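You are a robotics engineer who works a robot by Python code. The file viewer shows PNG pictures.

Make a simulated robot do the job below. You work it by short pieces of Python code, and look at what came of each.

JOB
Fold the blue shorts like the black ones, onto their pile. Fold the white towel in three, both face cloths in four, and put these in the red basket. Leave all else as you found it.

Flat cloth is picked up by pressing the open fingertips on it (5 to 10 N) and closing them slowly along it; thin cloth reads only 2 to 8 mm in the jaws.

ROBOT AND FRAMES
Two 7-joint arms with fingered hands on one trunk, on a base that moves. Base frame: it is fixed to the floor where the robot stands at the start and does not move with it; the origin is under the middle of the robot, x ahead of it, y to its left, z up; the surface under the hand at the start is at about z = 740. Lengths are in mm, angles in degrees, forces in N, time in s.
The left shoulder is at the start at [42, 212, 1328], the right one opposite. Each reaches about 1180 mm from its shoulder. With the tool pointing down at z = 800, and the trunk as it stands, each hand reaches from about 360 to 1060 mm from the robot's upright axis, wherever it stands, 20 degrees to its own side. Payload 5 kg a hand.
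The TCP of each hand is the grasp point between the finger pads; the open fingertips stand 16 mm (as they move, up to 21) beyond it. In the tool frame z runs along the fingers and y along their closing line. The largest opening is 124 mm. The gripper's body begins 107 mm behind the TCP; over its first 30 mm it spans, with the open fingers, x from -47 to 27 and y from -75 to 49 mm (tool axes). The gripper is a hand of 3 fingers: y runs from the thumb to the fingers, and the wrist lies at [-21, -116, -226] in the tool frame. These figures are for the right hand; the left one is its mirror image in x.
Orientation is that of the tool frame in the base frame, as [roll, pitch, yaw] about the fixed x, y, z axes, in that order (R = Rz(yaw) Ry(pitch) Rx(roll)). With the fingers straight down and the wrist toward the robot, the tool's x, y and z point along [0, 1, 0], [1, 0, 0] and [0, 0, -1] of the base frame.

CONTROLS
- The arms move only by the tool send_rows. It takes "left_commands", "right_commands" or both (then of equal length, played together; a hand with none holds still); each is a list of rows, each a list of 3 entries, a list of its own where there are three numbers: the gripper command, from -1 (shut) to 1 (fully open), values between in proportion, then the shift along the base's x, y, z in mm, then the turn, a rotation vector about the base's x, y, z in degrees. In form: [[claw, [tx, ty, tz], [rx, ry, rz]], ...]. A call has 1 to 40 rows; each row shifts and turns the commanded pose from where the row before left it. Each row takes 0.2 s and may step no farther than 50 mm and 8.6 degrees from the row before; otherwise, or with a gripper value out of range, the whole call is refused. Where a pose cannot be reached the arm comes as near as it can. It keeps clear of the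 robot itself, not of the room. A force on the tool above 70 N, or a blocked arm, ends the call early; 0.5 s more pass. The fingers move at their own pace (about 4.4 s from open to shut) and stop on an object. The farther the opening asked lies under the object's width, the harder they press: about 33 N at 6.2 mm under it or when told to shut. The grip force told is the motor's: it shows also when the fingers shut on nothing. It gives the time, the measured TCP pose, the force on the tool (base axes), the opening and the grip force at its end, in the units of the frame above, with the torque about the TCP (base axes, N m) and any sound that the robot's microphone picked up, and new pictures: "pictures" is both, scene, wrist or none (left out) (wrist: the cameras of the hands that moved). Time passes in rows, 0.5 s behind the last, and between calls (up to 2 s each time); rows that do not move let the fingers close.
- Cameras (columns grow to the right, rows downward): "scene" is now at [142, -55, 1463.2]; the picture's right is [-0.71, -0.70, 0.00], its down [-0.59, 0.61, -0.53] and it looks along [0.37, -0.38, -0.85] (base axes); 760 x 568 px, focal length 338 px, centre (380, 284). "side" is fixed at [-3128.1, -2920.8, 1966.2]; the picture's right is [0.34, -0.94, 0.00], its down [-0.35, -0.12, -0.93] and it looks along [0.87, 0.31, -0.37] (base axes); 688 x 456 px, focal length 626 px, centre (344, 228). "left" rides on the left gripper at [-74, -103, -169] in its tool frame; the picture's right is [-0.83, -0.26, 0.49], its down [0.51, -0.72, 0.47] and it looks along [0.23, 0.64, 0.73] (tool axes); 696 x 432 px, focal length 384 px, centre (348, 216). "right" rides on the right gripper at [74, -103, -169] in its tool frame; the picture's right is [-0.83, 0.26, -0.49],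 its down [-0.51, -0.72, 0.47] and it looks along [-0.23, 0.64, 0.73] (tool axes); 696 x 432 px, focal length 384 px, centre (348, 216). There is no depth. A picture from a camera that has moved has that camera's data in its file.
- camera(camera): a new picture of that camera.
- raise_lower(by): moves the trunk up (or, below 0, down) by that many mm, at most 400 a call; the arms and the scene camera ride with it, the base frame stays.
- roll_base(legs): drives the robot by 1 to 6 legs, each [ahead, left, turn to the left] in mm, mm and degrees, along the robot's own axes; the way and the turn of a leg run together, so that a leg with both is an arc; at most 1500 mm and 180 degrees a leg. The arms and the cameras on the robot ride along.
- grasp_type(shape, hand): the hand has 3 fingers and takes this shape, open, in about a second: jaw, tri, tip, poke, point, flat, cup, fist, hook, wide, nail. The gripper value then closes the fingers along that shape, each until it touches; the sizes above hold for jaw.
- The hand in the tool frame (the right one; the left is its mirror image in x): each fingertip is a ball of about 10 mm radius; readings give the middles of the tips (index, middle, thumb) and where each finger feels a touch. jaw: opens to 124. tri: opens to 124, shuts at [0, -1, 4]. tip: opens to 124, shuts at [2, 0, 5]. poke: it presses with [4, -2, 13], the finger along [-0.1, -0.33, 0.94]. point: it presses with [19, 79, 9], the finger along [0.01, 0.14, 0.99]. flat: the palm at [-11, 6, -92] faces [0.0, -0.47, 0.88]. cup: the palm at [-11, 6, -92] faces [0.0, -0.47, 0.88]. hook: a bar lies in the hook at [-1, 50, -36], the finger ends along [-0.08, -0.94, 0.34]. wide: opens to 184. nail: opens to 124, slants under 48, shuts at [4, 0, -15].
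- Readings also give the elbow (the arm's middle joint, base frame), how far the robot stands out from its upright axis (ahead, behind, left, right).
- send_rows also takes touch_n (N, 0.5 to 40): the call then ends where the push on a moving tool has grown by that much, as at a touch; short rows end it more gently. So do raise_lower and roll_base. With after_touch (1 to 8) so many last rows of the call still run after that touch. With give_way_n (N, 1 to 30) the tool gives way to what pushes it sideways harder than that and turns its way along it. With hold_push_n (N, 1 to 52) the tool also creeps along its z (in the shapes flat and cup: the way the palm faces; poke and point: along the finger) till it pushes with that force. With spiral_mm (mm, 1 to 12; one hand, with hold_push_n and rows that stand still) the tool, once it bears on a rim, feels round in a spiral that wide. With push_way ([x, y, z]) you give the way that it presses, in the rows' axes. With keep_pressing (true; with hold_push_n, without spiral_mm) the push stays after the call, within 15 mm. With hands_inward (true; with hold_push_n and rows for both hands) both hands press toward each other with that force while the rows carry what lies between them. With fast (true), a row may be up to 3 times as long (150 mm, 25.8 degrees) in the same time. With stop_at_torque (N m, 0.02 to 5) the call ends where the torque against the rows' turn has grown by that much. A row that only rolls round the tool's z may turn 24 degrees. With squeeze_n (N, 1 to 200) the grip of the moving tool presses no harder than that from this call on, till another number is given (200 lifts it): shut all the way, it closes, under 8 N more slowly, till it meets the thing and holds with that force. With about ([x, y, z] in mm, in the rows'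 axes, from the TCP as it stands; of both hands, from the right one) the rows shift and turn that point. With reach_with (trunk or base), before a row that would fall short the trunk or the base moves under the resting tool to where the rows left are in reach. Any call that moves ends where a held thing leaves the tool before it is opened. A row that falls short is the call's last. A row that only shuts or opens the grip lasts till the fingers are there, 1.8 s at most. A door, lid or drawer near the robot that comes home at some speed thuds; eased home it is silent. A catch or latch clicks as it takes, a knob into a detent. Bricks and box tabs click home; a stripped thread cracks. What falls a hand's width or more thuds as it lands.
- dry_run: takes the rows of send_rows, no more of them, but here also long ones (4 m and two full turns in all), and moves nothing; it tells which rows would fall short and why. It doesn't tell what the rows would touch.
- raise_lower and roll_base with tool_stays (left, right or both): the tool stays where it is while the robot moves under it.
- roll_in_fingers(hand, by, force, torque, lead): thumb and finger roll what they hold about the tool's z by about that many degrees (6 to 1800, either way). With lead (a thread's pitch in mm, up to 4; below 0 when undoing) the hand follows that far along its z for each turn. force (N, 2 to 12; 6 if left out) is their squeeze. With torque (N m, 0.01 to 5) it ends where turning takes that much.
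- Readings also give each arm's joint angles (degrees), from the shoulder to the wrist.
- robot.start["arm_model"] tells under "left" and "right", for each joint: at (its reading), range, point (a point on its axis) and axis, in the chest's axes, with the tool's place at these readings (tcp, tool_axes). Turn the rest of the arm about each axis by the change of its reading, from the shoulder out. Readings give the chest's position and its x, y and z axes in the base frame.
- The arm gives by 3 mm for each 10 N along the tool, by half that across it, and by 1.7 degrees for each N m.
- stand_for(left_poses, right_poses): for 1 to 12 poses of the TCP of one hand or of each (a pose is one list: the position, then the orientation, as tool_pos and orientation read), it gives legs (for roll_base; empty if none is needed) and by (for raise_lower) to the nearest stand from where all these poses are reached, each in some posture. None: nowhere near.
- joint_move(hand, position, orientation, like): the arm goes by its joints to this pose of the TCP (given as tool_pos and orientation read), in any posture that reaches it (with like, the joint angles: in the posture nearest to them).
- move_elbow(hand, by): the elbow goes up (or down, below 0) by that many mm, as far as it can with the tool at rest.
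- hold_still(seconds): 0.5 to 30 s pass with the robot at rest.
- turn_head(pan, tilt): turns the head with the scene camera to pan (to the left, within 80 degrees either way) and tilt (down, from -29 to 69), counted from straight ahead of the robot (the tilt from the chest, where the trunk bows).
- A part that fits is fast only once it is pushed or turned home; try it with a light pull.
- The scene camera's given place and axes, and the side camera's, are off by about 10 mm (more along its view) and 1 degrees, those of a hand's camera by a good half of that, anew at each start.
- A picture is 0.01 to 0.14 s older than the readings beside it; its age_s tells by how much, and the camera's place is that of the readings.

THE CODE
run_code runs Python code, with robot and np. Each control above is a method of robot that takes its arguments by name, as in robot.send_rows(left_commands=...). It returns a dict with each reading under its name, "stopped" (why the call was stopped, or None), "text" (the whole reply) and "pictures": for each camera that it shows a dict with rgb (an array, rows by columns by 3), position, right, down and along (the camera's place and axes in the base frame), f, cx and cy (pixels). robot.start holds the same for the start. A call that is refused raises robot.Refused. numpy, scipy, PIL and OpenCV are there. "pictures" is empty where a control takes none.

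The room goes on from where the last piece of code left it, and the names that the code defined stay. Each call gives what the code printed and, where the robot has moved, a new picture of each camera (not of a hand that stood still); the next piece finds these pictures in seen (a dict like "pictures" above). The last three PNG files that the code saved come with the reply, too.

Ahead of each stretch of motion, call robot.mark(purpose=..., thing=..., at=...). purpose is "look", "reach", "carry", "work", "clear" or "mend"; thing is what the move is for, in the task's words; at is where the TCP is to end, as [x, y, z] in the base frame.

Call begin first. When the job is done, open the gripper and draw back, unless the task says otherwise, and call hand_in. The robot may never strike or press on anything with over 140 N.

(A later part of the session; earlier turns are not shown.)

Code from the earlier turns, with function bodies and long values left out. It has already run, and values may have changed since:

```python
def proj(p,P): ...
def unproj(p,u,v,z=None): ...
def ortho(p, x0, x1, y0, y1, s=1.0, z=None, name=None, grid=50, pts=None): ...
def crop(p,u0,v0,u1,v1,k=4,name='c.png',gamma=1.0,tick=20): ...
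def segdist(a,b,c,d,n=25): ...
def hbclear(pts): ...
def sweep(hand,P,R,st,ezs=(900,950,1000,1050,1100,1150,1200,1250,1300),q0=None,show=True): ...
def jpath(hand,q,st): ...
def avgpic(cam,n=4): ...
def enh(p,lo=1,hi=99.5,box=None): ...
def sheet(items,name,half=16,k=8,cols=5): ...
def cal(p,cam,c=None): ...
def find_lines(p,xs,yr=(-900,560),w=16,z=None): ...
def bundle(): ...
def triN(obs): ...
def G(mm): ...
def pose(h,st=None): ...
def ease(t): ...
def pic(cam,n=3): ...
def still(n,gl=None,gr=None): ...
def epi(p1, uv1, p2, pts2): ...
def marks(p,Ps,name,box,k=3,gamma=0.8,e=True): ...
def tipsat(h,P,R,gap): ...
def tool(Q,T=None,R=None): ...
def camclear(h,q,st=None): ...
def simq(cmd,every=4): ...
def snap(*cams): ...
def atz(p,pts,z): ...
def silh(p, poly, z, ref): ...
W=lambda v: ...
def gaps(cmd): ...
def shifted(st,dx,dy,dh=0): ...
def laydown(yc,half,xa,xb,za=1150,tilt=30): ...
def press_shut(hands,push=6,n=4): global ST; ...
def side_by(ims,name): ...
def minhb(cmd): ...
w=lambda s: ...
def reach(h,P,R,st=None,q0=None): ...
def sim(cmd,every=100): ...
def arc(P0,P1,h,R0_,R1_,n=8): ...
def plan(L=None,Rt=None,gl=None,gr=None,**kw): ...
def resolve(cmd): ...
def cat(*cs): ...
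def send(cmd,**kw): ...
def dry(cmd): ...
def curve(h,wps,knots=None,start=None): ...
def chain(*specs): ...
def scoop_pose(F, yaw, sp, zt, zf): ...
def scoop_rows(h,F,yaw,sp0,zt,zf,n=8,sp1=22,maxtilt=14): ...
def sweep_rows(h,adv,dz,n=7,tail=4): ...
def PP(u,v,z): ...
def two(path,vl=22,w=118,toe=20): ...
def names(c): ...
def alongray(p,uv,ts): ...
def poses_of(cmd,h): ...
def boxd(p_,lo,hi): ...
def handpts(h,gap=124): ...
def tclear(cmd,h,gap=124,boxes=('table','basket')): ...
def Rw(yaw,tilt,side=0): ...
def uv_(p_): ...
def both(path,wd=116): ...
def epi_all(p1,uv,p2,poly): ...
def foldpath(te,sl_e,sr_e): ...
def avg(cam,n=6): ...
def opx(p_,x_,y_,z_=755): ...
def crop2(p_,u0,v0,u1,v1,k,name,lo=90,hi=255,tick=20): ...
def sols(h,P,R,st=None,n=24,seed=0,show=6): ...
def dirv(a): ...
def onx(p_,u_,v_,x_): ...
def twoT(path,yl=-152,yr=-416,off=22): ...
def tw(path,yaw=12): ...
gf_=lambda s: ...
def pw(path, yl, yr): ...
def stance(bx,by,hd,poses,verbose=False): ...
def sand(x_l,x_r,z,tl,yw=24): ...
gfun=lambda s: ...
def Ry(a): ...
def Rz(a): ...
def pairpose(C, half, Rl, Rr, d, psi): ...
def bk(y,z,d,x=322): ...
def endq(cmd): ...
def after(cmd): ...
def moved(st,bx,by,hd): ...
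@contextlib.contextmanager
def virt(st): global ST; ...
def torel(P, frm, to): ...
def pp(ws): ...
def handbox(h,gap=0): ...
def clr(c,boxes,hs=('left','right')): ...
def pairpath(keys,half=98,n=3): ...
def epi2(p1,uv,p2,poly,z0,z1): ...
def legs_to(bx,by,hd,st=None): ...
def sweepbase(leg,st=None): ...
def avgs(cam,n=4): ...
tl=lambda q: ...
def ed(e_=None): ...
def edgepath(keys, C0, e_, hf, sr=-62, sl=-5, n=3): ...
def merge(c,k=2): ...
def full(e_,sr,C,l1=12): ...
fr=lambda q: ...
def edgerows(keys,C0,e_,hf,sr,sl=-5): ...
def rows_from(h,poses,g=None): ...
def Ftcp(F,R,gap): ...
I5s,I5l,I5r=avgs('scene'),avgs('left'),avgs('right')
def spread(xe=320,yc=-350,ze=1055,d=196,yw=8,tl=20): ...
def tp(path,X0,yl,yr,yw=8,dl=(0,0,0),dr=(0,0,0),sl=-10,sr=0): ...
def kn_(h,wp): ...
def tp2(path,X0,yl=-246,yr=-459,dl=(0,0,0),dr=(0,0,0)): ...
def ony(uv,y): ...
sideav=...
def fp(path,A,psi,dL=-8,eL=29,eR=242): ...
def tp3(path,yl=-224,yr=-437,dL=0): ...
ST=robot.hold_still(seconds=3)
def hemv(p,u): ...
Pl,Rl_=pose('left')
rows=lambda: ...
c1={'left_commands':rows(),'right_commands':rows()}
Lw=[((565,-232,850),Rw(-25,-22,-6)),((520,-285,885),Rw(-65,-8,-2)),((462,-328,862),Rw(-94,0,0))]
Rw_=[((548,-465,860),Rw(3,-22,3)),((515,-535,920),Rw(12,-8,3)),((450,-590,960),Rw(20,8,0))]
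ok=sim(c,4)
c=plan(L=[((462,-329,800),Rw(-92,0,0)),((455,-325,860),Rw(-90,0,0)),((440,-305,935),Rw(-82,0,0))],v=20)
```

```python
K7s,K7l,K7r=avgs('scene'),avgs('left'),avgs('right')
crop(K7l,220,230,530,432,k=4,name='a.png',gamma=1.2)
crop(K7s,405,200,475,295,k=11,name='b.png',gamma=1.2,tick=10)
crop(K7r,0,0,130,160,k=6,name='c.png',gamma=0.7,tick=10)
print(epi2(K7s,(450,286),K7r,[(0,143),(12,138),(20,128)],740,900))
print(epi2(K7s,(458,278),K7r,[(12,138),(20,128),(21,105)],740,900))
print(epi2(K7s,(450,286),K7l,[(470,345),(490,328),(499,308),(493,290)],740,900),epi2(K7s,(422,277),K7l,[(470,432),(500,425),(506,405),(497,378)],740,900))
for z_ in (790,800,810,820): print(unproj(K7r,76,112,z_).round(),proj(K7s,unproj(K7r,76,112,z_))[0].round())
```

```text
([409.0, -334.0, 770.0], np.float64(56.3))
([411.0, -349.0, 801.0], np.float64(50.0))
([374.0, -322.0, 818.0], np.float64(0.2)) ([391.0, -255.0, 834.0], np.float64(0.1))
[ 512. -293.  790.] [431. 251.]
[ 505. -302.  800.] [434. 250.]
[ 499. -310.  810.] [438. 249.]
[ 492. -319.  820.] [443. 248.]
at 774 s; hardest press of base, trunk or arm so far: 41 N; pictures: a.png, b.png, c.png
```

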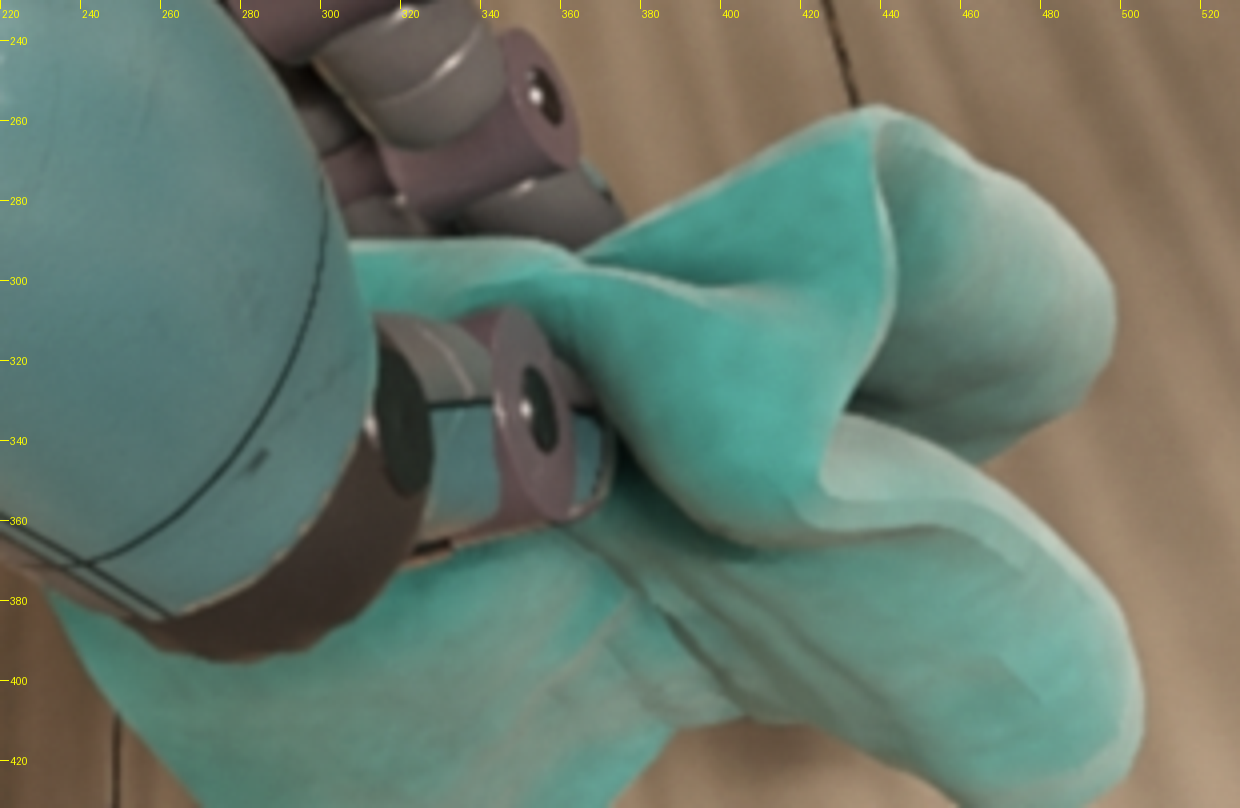

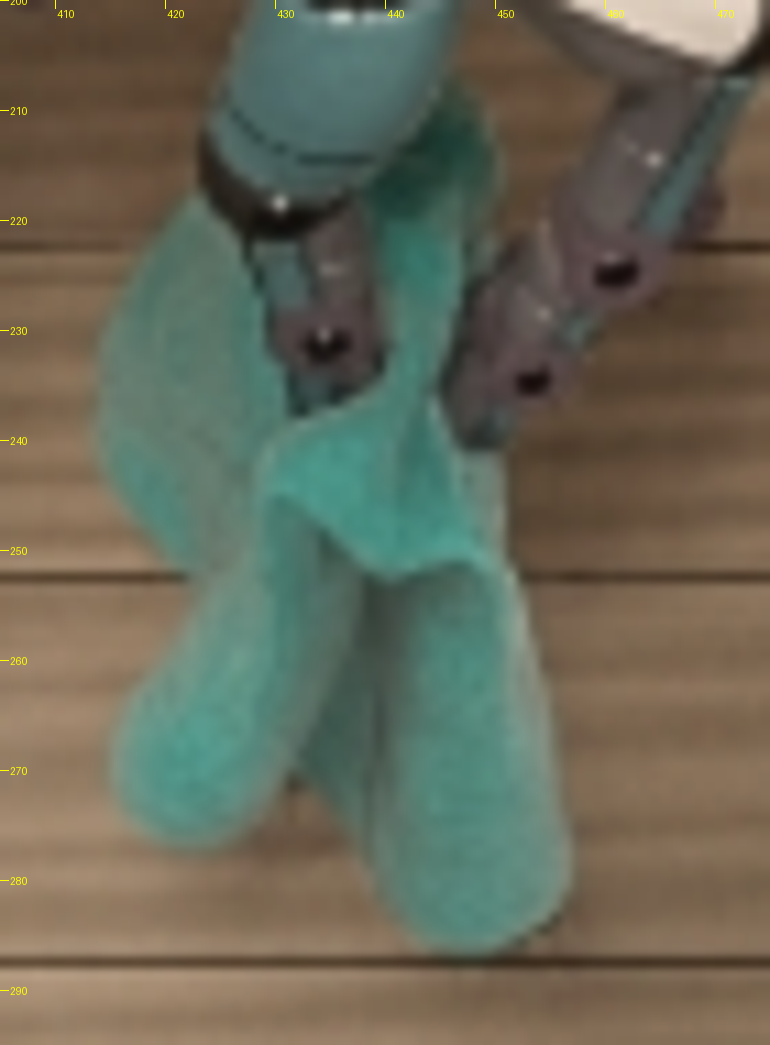

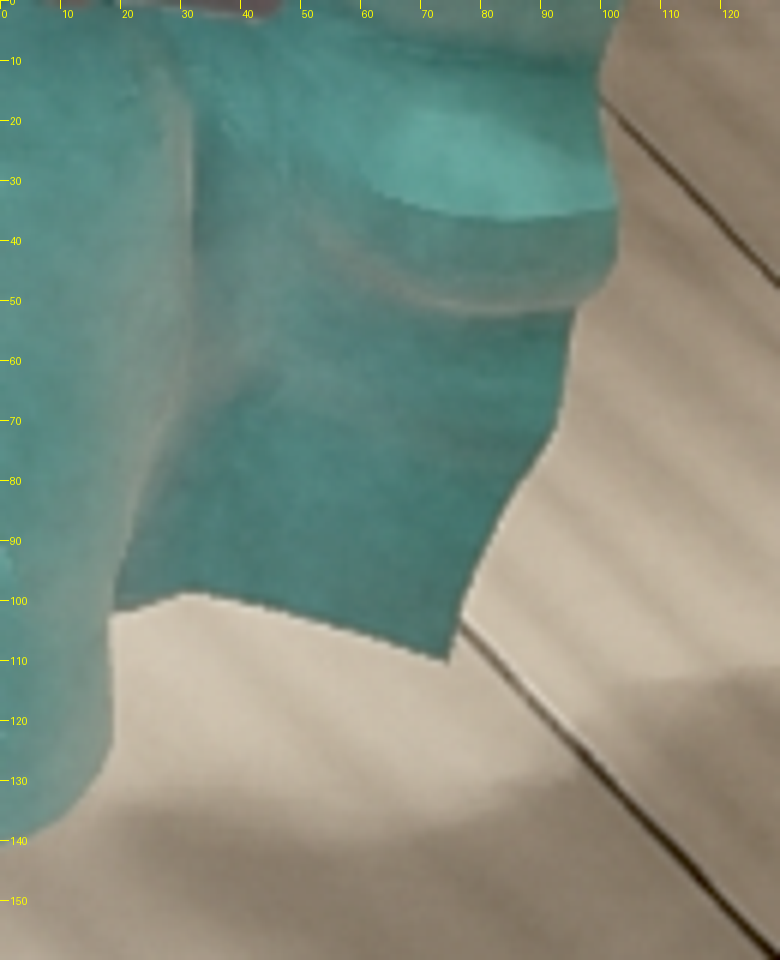

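```python
side_by([ortho(I5s,90,560,280,610,2,z=763,name='a.png',grid=20),ortho(I5s,90,560,280,610,2,z=790,name='a.png',grid=20)],'a.png')
YB=436
def basket_paths(x0=172,tl=-33,zf=803):
    carry=[((405,-215,975),Rw(-66,0,0)),((320,20,990),Rw(-35,0,0)),((225,290,990),Rw(-10,0,0)),((x0-2,YB-4,965),Rw(0,0,0))]
    land=[((x0-4,YB,915),Rw(0,-2,0)),((x0+8,YB,890),Rw(0,-6,0)),((x0+36,YB,868),Rw(0,-13,0)),((x0+70,YB,842),Rw(0,-21,0)),((x0+100,YB,818),Rw(0,-28,0)),((x0+120,YB,zf),Rw(0,tl,0))]
    return carry,land
carry,land=basket_paths()
c=plan(L=carry+land,v=36,w=6,knots=kn_('left',carry+land))
print(sim(c,3));clr(c,['wallN','wallL','wallR','pile'],hs=('left',))
```

```text
left 2 [ 438. -298.  935.] [ 72.  16. -57.  85.  69. -71. -27.] elb [ 165.  155. 1069.]
   left 5 [ 431. -279.  947.] [ 71.  19. -57.  89.  68. -72. -22.] elb [ 158.  176. 1069.]
   left 8 [ 418. -247.  965.] [ 70.  23. -55.  96.  65. -73. -14.] elb [ 145.  210. 1068.]
   left 11 [ 399. -199.  977.] [ 68.  29. -53. 104.  62. -74.  -5.] elb [ 121.  256. 1066.]
   left 14 [ 375. -134.  984.] [ 64.  36. -50. 113.  59. -74.   4.] elb [  81.  313. 1066.]
   left 17 [350. -65. 988.] [ 59.  45. -46. 120.  56. -74.  12.] elb [  32.  371. 1077.]
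   left 20 [325.   7. 990.] [ 54.  54. -41. 125.  55. -72.  19.] elb [ -25.  425. 1100.]
   left 23 [299.  80. 990.] [ 47.  65. -36. 129.  56. -67.  24.] elb [ -89.  476. 1145.]
   left 26 [273. 155. 990.] [ 39.  78. -32. 131.  57. -56.  30.] elb [-153.  518. 1228.]
   left 29 [246. 232. 990.] [ 35.  94. -36. 131.  57. -41.  39.] elb [-201.  532. 1348.]
   left 32 [217. 310. 990.] [ 36. 106. -46. 129.  56. -29.  46.] elb [-236.  520. 1439.]
   left 35 [181. 404. 979.] [ 37. 114. -56. 124.  56. -16.  46.] elb [-262.  503. 1493.]
   left 38 [168. 436. 929.] [ 40. 110. -63. 120.  51. -16.  50.] elb [-262.  514. 1458.]
   left 41 [201. 436. 873.] [ 34.  99. -52. 111.  70. -30.  29.] elb [-217.  531. 1379.]
   left 44 [241. 436. 843.] [ 39.  86. -47. 101.  75. -50.  18.] elb [-182.  529. 1282.]
   left 47 [270. 436. 820.] [ 44.  77. -46.  92.  75. -62.  14.] elb [-144.  514. 1220.]
   left 50 [286. 436. 807.] [ 48.  72. -47.  86.  74. -69.  11.] elb [-116.  500. 1189.]
   left 53 [292. 436. 803.] [ 49.  70. -47.  84.  73. -71.  10.] elb [-106.  494. 1180.]
  rows 54 {'err': 0, 'hb': 188, 'arms': 200, 'cam': 54, 'low': 259}
True
  left [234, 233, 231, 228, 225, 222, 218, 213, 208, 202, 195, 186, 177, 170, 164, 161, 160, 161, 162, 163, 163, 163, 163, 163, 163, 163, 163, 163, 163, 155, 148, 145, 145, 143, 147, 143, 134, 123, 92, 70, 65, 71, 80, 90, 100, 100, 100, 99, 98, 98, 97, 95, 94, 94] (65, 'wallN', (0, -10, 3))
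at 774 s; hardest press of base, trunk or arm so far: 41 N; pictures: a.png
```

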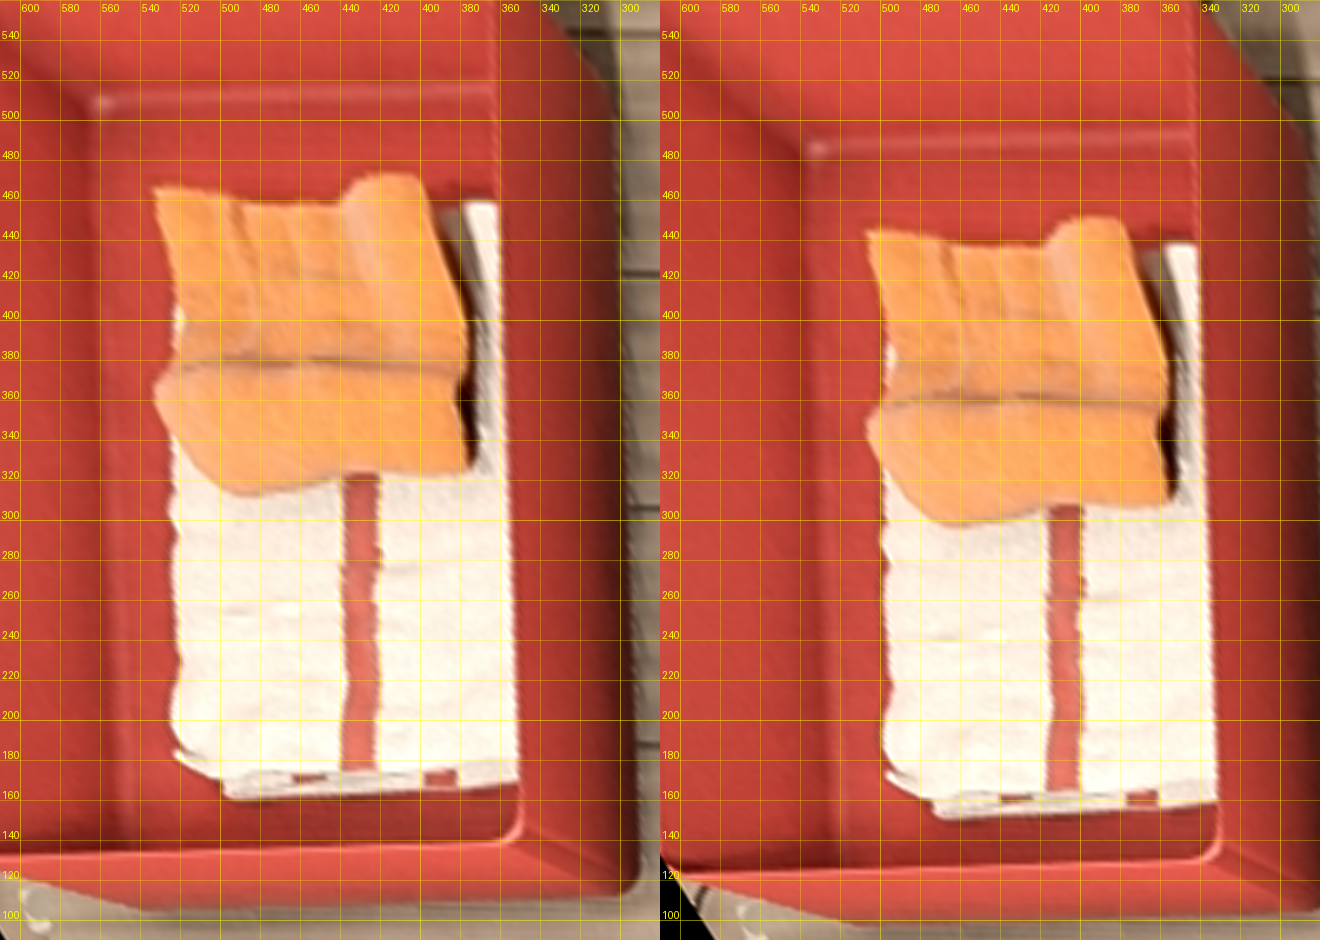

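```python
def basket_paths(x0=180,tl=-34,zf=803,t0=-16):
    carry=[((408,-215,972),Rw(-66,-2,0)),((335,20,985),Rw(-36,-8,0)),((250,290,985),Rw(-10,-14,0)),((x0+6,YB-6,962),Rw(0,t0,0))]
    land=[((x0,YB,915),Rw(0,t0,0)),((x0+8,YB,890),Rw(0,t0-1,0)),((x0+34,YB,868),Rw(0,t0-4,0)),((x0+66,YB,842),Rw(0,-25,0)),((x0+95,YB,818),Rw(0,-30,0)),((x0+114,YB,zf),Rw(0,tl,0))]
    return carry,land
carry,land=basket_paths()
c=plan(L=carry,v=40,w=6,knots=kn_('left',carry))
print(sim(c,3));print(dry(c))
c=plan(L=carry+land,v=48,w=8,knots=kn_('left',carry+land))
print(sim(c,3));print(dry(c) if len(c['left_commands'])<=40 else None)
```

```text
left 2 [ 434. -286.  942.] [ 72.  17. -57.  87.  68. -72. -24.] elb [ 162.  167. 1070.]
   left 5 [ 413. -230.  969.] [ 70.  24. -55.  98.  64. -74. -11.] elb [ 142.  222. 1071.]
   left 8 [ 382. -135.  979.] [ 67.  35. -51. 109.  60. -78.   3.] elb [  98.  300. 1074.]
   left 11 [350. -30. 984.] [ 62.  46. -47. 118.  59. -79.  14.] elb [  37.  379. 1093.]
   left 14 [318.  78. 985.] [ 56.  59. -41. 123.  61. -78.  20.] elb [ -37.  449. 1133.]
   left 17 [285. 188. 985.] [ 49.  73. -37. 124.  66. -71.  24.] elb [-119.  506. 1207.]
   left 20 [246. 300. 985.] [ 43.  90. -38. 122.  73. -58.  27.] elb [-191.  532. 1321.]
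   left 23 [207. 387. 972.] [ 41. 102. -46. 118.  80. -46.  24.] elb [-230.  528. 1402.]
   left 26 [187. 427. 963.] [ 41. 105. -50. 116.  83. -41.  22.] elb [-242.  523. 1426.]
   left 27 [186. 430. 962.] [ 41. 105. -50. 116.  83. -41.  22.] elb [-243.  523. 1427.]
  rows 28 {'err': 0, 'hb': 188, 'arms': 201, 'cam': 54, 'low': 272}
True
28 rows: every row is in reach
True
   left 2 [ 436. -292.  938.] [ 72.  17. -57.  86.  69. -72. -26.] elb [ 164.  161. 1070.]
   left 5 [ 422. -255.  960.] [ 71.  21. -56.  94.  66. -73. -16.] elb [ 152.  199. 1071.]
   left 8 [ 399. -187.  975.] [ 69.  29. -53. 104.  61. -76.  -3.] elb [ 123.  259. 1071.]
   left 11 [370. -94. 982.] [ 65.  39. -50. 113.  59. -79.   8.] elb [  75.  332. 1080.]
   left 14 [340.   5. 985.] [ 60.  50. -45. 120.  59. -80.  17.] elb [  14.  403. 1103.]
   left 17 [310. 105. 985.] [ 54.  62. -40. 123.  62. -76.  22.] elb [ -58.  466. 1148.]
   left 20 [278. 208. 985.] [ 48.  76. -37. 123.  67. -69.  25.] elb [-133.  513. 1225.]
   left 23 [241. 313. 985.] [ 43.  92. -39. 121.  74. -56.  27.] elb [-198.  533. 1336.]
   left 26 [190. 424. 967.] [ 41. 105. -50. 116.  83. -41.  21.] elb [-243.  523. 1424.]
   left 29 [208. 436. 872.] [ 40.  94. -51. 107.  77. -44.  21.] elb [-206.  533. 1339.]
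   left 32 [262. 436. 829.] [ 46.  79. -49.  94.  76. -62.  14.] elb [-148.  518. 1234.]
   left 35 [289. 436. 807.] [ 51.  71. -50.  85.  74. -70.  10.] elb [-107.  498. 1189.]
   left 37 [294. 436. 803.] [ 52.  70. -50.  83.  74. -71.  10.] elb [ -99.  493. 1182.]
  rows 38 {'err': 0, 'hb': 188, 'arms': 201, 'cam': 54, 'low': 259}
True
38 rows: every row is in reach
True
at 774 s; hardest press of base, trunk or arm so far: 41 N; pictures: scene, side
```

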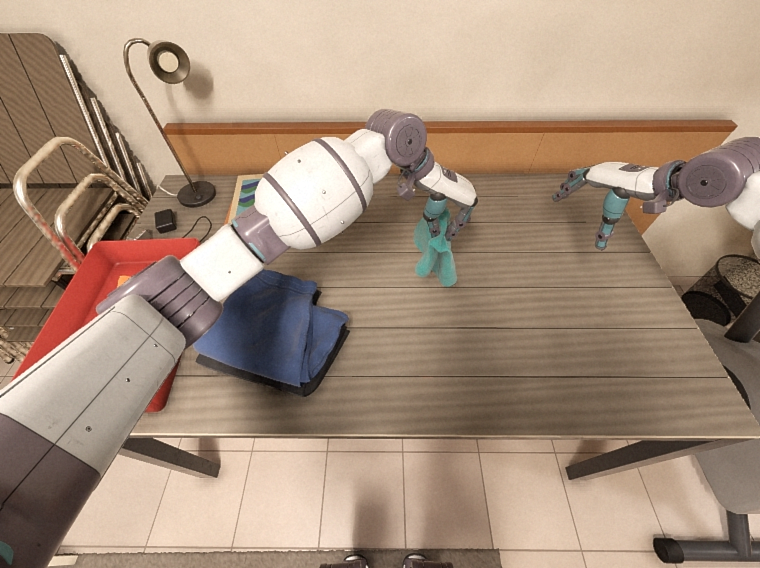

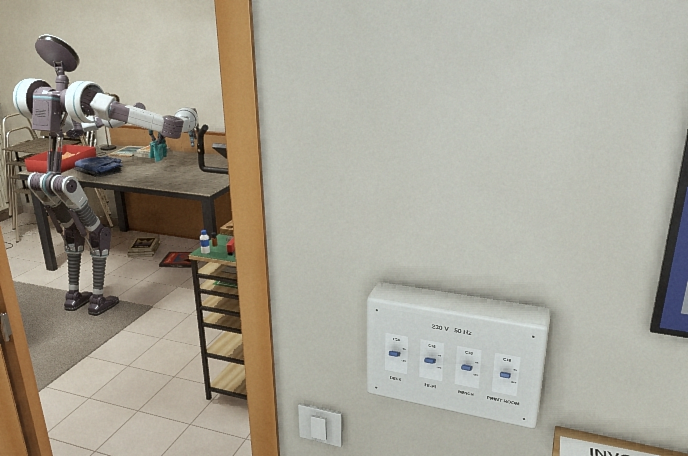

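```python
c=plan(L=carry,v=38,w=6,knots=kn_('left',carry))
robot.mark(purpose='carry',thing='teal face cloth to the red basket',at=list(map(float,carry[-1][0])))
send(c);print(ST['left_fingertips'])
M0s,M0l=avgs('scene'),avgs('left')
crop(M0s,0,220,240,430,k=5,name='a.png',gamma=1.0)
crop(M0l,150,150,600,432,k=3,name='b.png',gamma=1.0)
```

```text
t 780.6 stopped: None | base [-271.0, -161.4, -0.2] chest [-247.3, -157.7, 1332.6]
  left pos [185.8, 431.3, 962.0] ori [-164.0, -0.1, 90.0] F [0.2, -0.1, -0.6] gap 0.0 gf 33.4 elb [-241.1, 522.0, 1432.1] q [39.2, 105.8, -49.2, 115.7, 83.7, -39.8, 21.6]
  > left joints allow a turn about the tool's z of: [190.0, -90.0]
  > hardest press of base, trunk or arm so far: 41 N
  > stops so far: 1
[[-9.0, 0.0, 3.9], [8.9, 6.6, 7.3], [9.1, -18.7, 3.0]]
at 782 s; hardest press of base, trunk or arm so far: 41 N; pictures: scene, left, side, a.png, b.png
```

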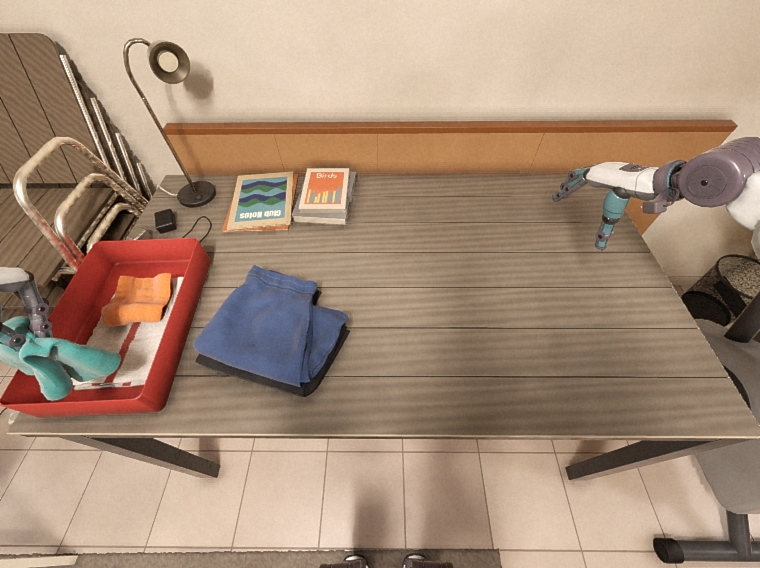

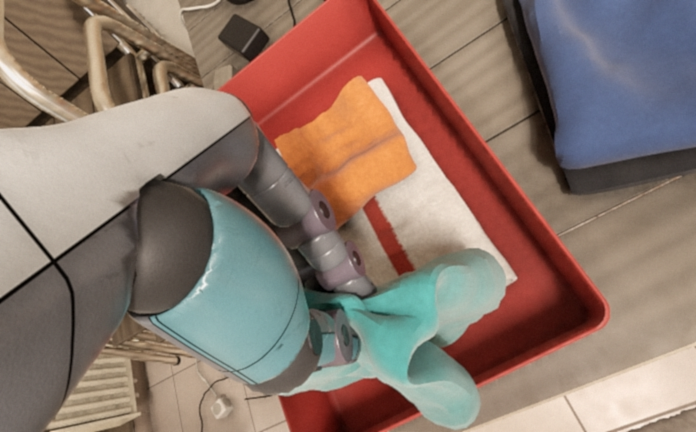

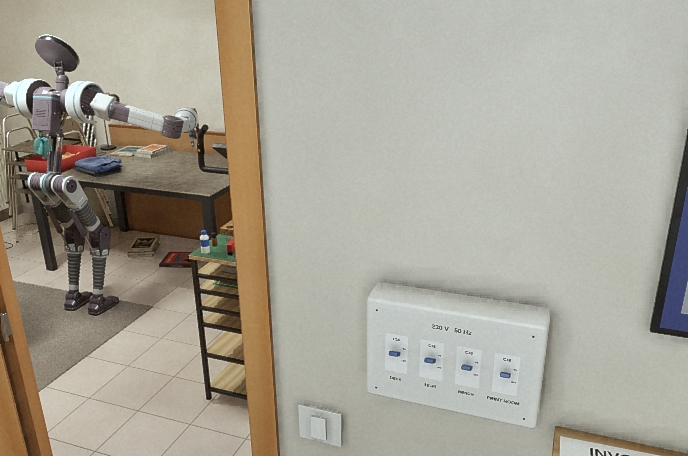

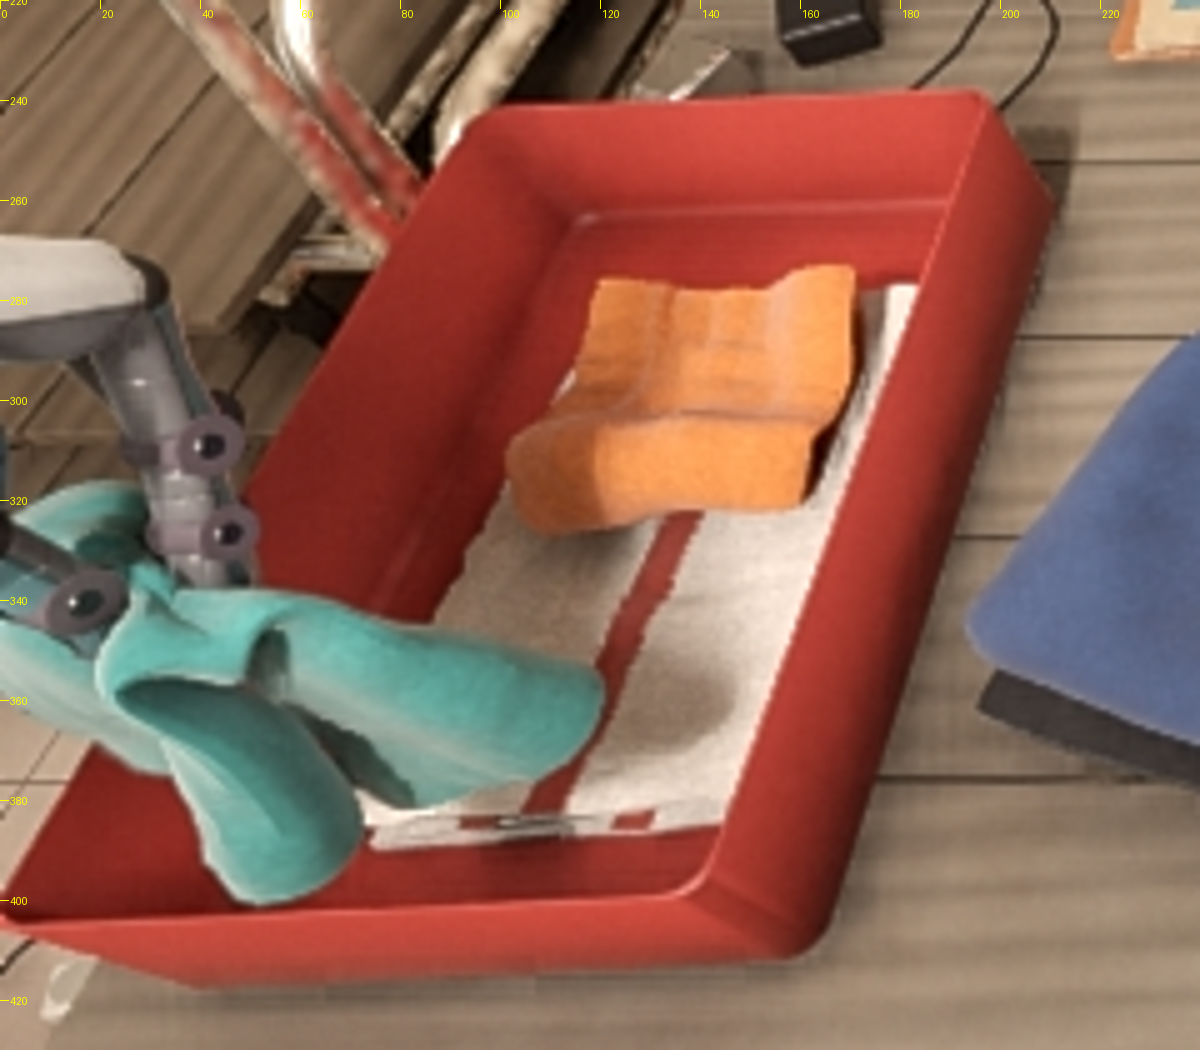

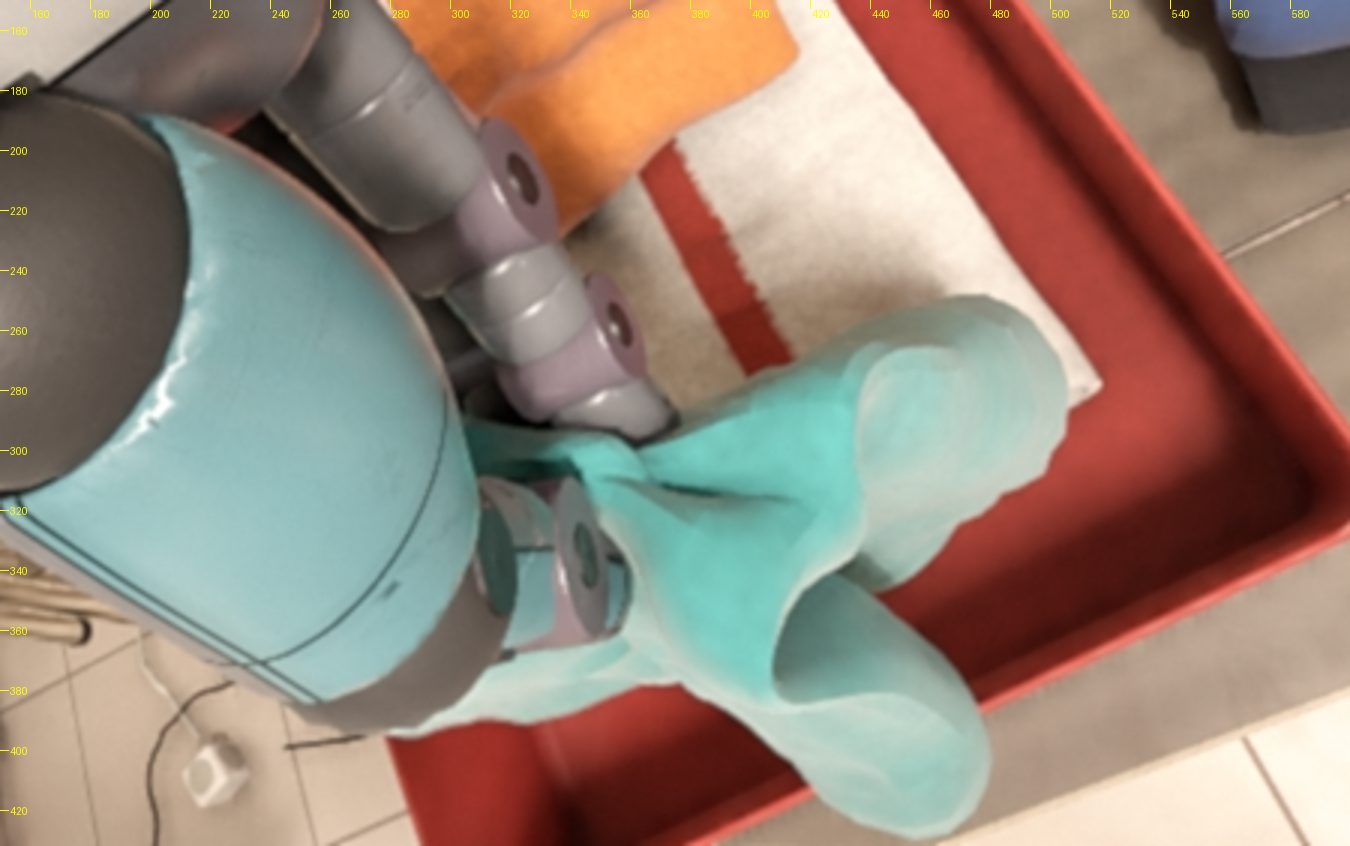

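```python
M1s,M1l=avgs('scene'),avgs('left')
print('finger lobe',triN([(M1s,(112,362)),(M1l,(478,280))]))
print('thumb lobe',triN([(M1s,(56,392)),(M1l,(455,408))]))
for uv in [(120,357),(108,374),(95,378),(82,381)]:
    print(uv,epi2(M1s,uv,M1l,[(455,252),(478,248),(498,262),(506,285),(498,307),(470,325),(447,345)],790,920))
for uv in [(72,387),(62,398),(52,401),(43,394)]:
    print(uv,epi2(M1s,uv,M1l,[(470,370),(480,398),(474,420),(458,429),(435,424),(415,408)],790,920))
print('thumb far',epi2(M1s,(32,374),M1l,[(280,396),(310,390),(335,390),(365,378)],790,960))
print('orange near edge',triN([(M1s,(160.5,320)),(M1l,(416,168))]),triN([(M1s,(170,274)),(M1l,(360,76))]))
print('towel corner',triN([(M1s,(146,384)),(M1l,(517,278))]))
crop(M1l,260,50,440,240,k=5,name='a.png',gamma=1.3)
crop(M1l,260,230,530,432,k=4,name='b.png',gamma=1.3)
```

```text
finger lobe (array([178.7, 367.1, 854.5]), [[-0.9, 1.3], [-0.6, -3.7]])
thumb lobe (array([112.1, 417.5, 883.1]), [[-1.8, 1.3], [0.3, -5.1]])
(120, 357) ([191.0, 354.0, 856.0], np.float64(0.1))
(108, 374) ([157.0, 362.0, 856.0], np.float64(0.1))
(95, 378) ([151.0, 388.0, 850.0], np.float64(0.0))
(82, 381) ([146.0, 410.0, 850.0], np.float64(0.0))
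(72, 387) ([126.0, 400.0, 874.0], np.float64(1.7))
(62, 398) ([106.0, 406.0, 876.0], np.float64(0.1))
(52, 401) ([112.0, 453.0, 842.0], np.float64(0.1))
(43, 394) ([113.0, 441.0, 878.0], np.float64(0.1))
thumb far ([149.0, 479.0, 882.0], np.float64(0.1))
orange near edge (array([321.3, 367.2, 773.5]), [[-0.1, 0.2], [-0.2, -0.5]]) (array([435.9, 367.4, 808.2]), [[-0.1, -0.8], [1.0, 1.4]])
towel corner (array([170.7, 341.5, 771.2]), [[1.0, -1.6], [0.9, 3.8]])
at 782 s; hardest press of base, trunk or arm so far: 41 N; pictures: a.png, b.png
```

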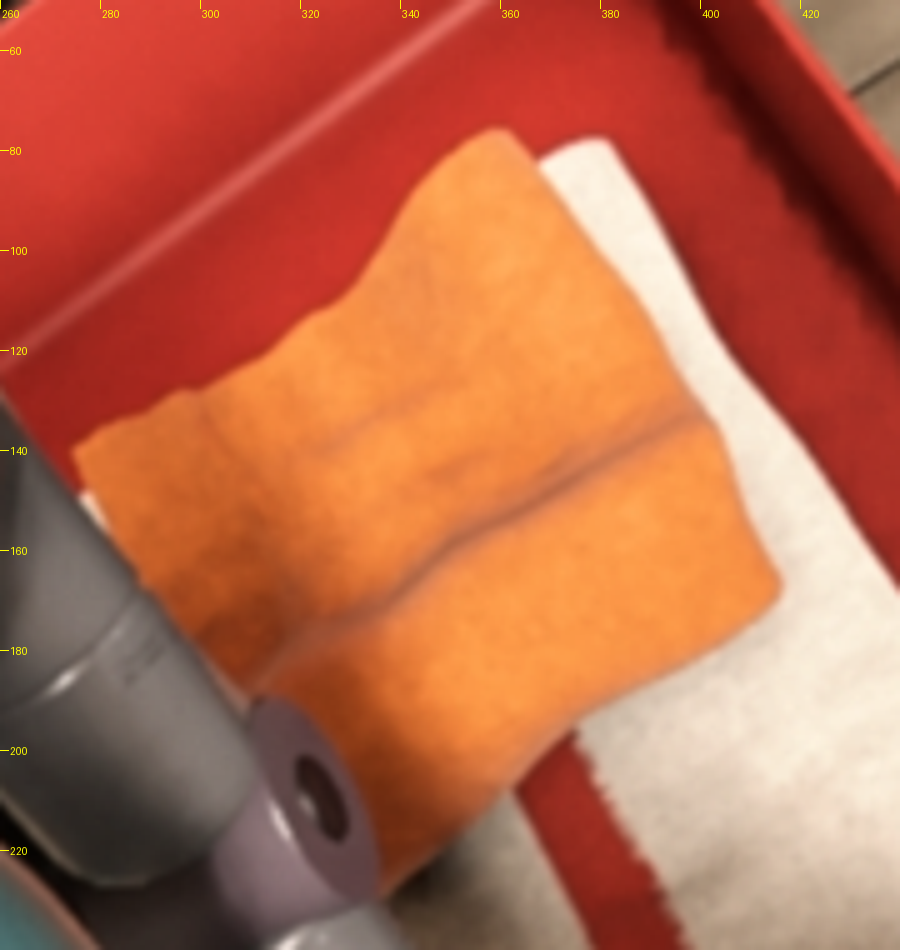

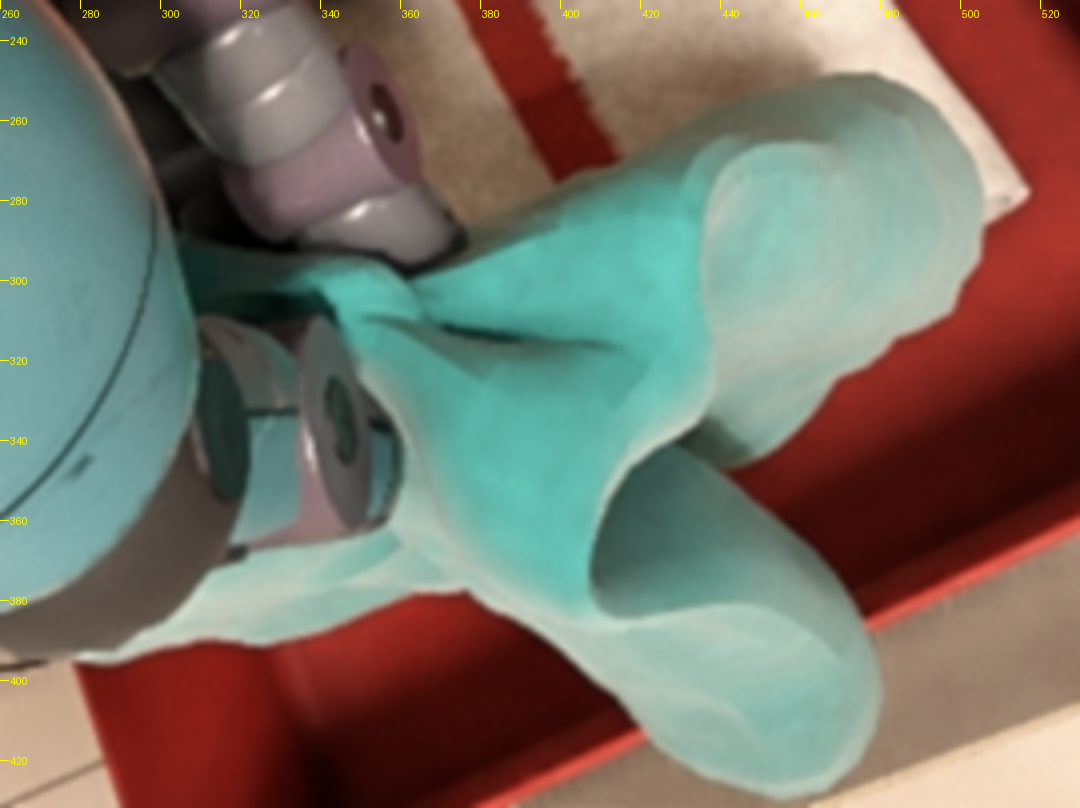

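```python
YB=440
land=[((200,YB-3,930),Rw(0,-16,0)),((204,YB,890),Rw(0,-16,0)),((221,YB,871),Rw(0,-18,0)),((248,YB,851),Rw(0,-23,0)),((273,YB,829),Rw(0,-28,0)),((291,YB,813),Rw(0,-32,0)),((301,YB,805),Rw(0,-34,0))]
c=plan(L=land,v=18,w=5,knots=kn_('left',land))
if sim(c,5):
    robot.mark(purpose='carry',thing='teal face cloth into the red basket',at=[301,YB,805])
    send(c);print(ST['left_fingertips'])
    M2s,M2l=avgs('scene'),avgs('left')
    crop(M2s,30,250,210,410,k=6,name='a.png',gamma=1.0)
    crop(M2l,180,150,600,432,k=3,name='b.png',gamma=1.0)
```

```text
left 4 [200. 437. 927.] [ 38. 101. -49. 112.  81. -40.  22.] elb [-226.  528. 1397.]
   left 9 [229. 440. 865.] [ 38.  91. -48. 104.  77. -47.  19.] elb [-195.  532. 1315.]
   left 14 [273. 440. 829.] [ 45.  77. -46.  92.  75. -64.  13.] elb [-142.  514. 1221.]
   left 19 [300. 440. 806.] [ 51.  69. -47.  82.  73. -73.   9.] elb [ -97.  490. 1175.]
   left 20 [301. 440. 805.] [ 51.  69. -48.  82.  73. -73.   8.] elb [ -95.  489. 1174.]
  rows 21 {'err': 0, 'hb': 188, 'arms': 653, 'cam': 64, 'low': 261}
t 785.9 stopped: None | base [-271.0, -161.4, -0.2] chest [-247.3, -157.6, 1332.6]
  left pos [300.9, 439.1, 805.5] ori [-146.0, 0.1, 90.4] F [0.0, 0.2, -0.2] gap 0.0 gf 33.0 elb [-96.9, 488.2, 1168.1] q [49.3, 68.1, -45.0, 82.1, 72.4, -73.8, 8.6]
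  > left joints allow a turn about the tool's z of: [90.0, -160.0]
  > hardest press of base, trunk or arm so far: 41 N
  > stops so far: 1
[[-9.0, 0.3, 3.5], [9.5, 6.6, 5.8], [9.1, -18.7, 3.0]]
at 786 s; hardest press of base, trunk or arm so far: 41 N; pictures: scene, left, side, a.png, b.png
```

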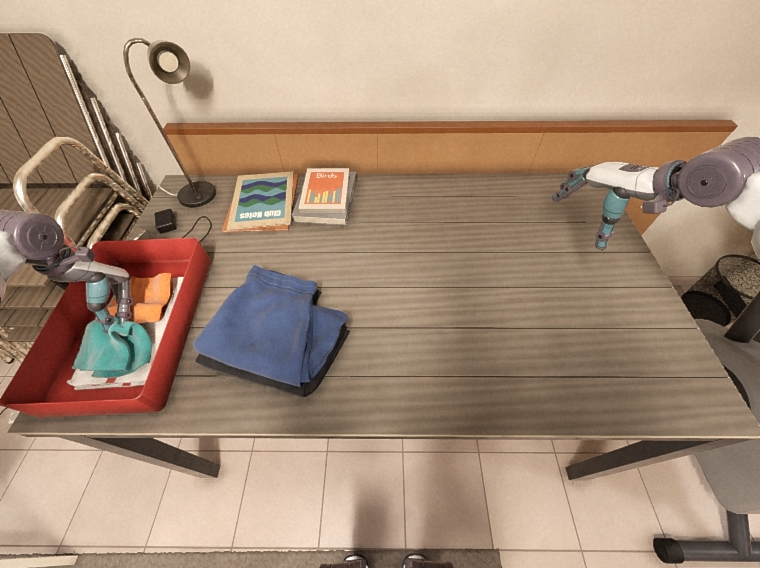

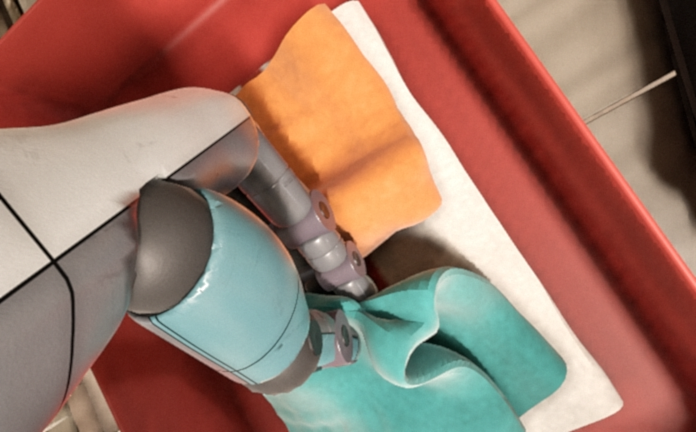

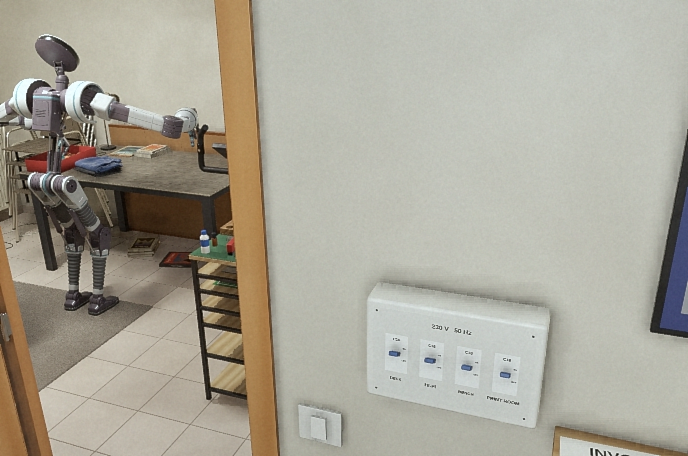

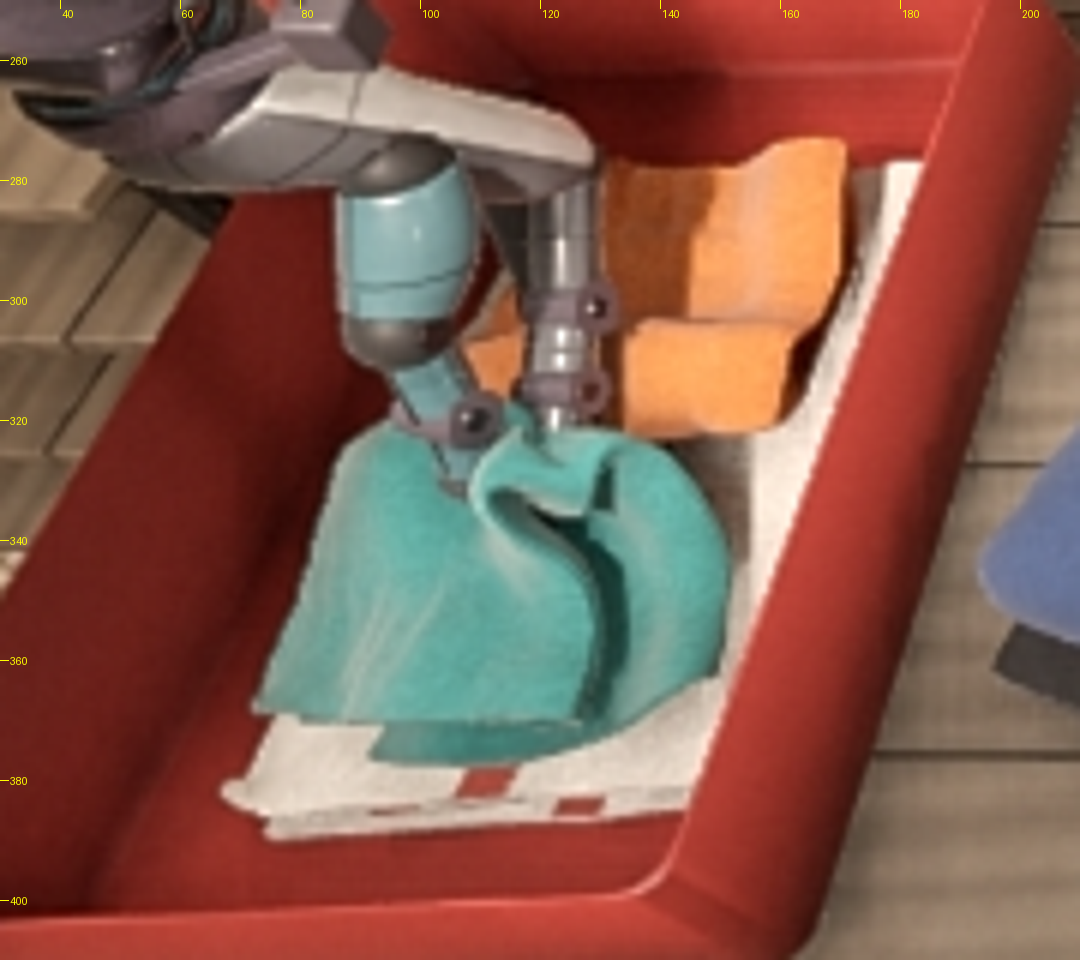

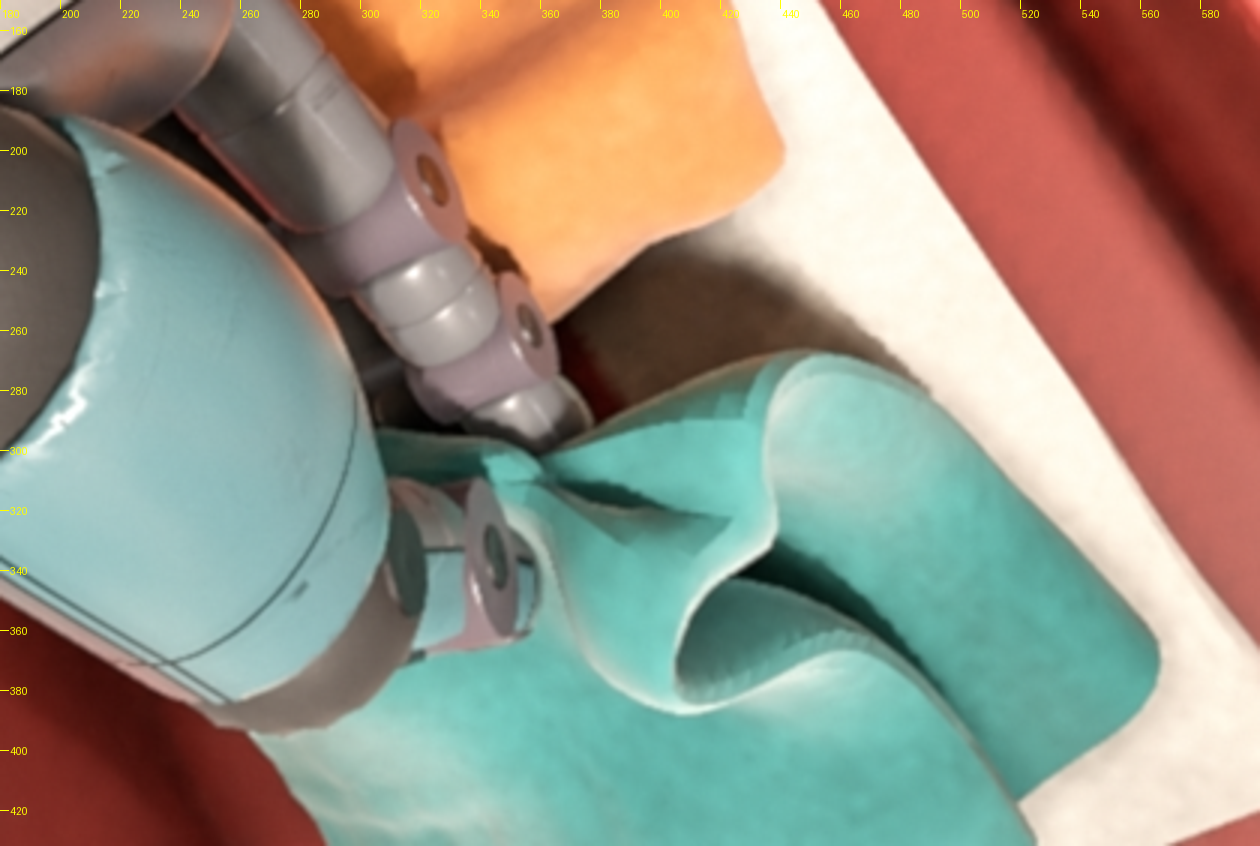

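```python
side_by([ortho(M2s,150,370,320,560,3,z=775,name='a.png',grid=20),ortho(M2l,150,370,320,560,3,z=775,name='a.png',grid=20)],'a.png')
print('bottom corner',triN([(M2s,(149,362)),(M2l,(563,385))]))
print('loop',triN([(M2s,(109,332)),(M2l,(405,380))]),triN([(M2s,(129,335)),(M2l,(438,328))]))
for uv in [(73,368),(127,370),(92,376),(110,377),(87,326)]:print(uv,[unproj(M2s,*uv,z_).round().tolist() for z_ in (768,780,792)])
crop(M2s,60,310,165,395,k=10,name='b.png',gamma=1.3,tick=10)
```

```text
bottom corner (array([209.7, 357.5, 778.6]), [[-4.2, 1.7], [4.7, -14.7]])
loop (array([257.7, 419.8, 835.7]), [[-0.1, 0.0], [0.1, -0.3]]) (array([265.1, 400.2, 806. ]), [[-0.8, 0.3], [1.0, -2.7]])
(73, 368) [[207.0, 520.0, 768.0], [202.0, 508.0, 780.0], [197.0, 496.0, 792.0]]
(127, 370) [[201.0, 399.0, 768.0], [196.0, 389.0, 780.0], [191.0, 380.0, 792.0]]
(92, 376) [[188.0, 469.0, 768.0], [184.0, 458.0, 780.0], [179.0, 447.0, 792.0]]
(110, 377) [[185.0, 429.0, 768.0], [181.0, 419.0, 780.0], [176.0, 409.0, 792.0]]
(87, 326) [[312.0, 541.0, 768.0], [305.0, 529.0, 780.0], [298.0, 517.0, 792.0]]
at 786 s; hardest press of base, trunk or arm so far: 41 N; pictures: a.png, b.png
```

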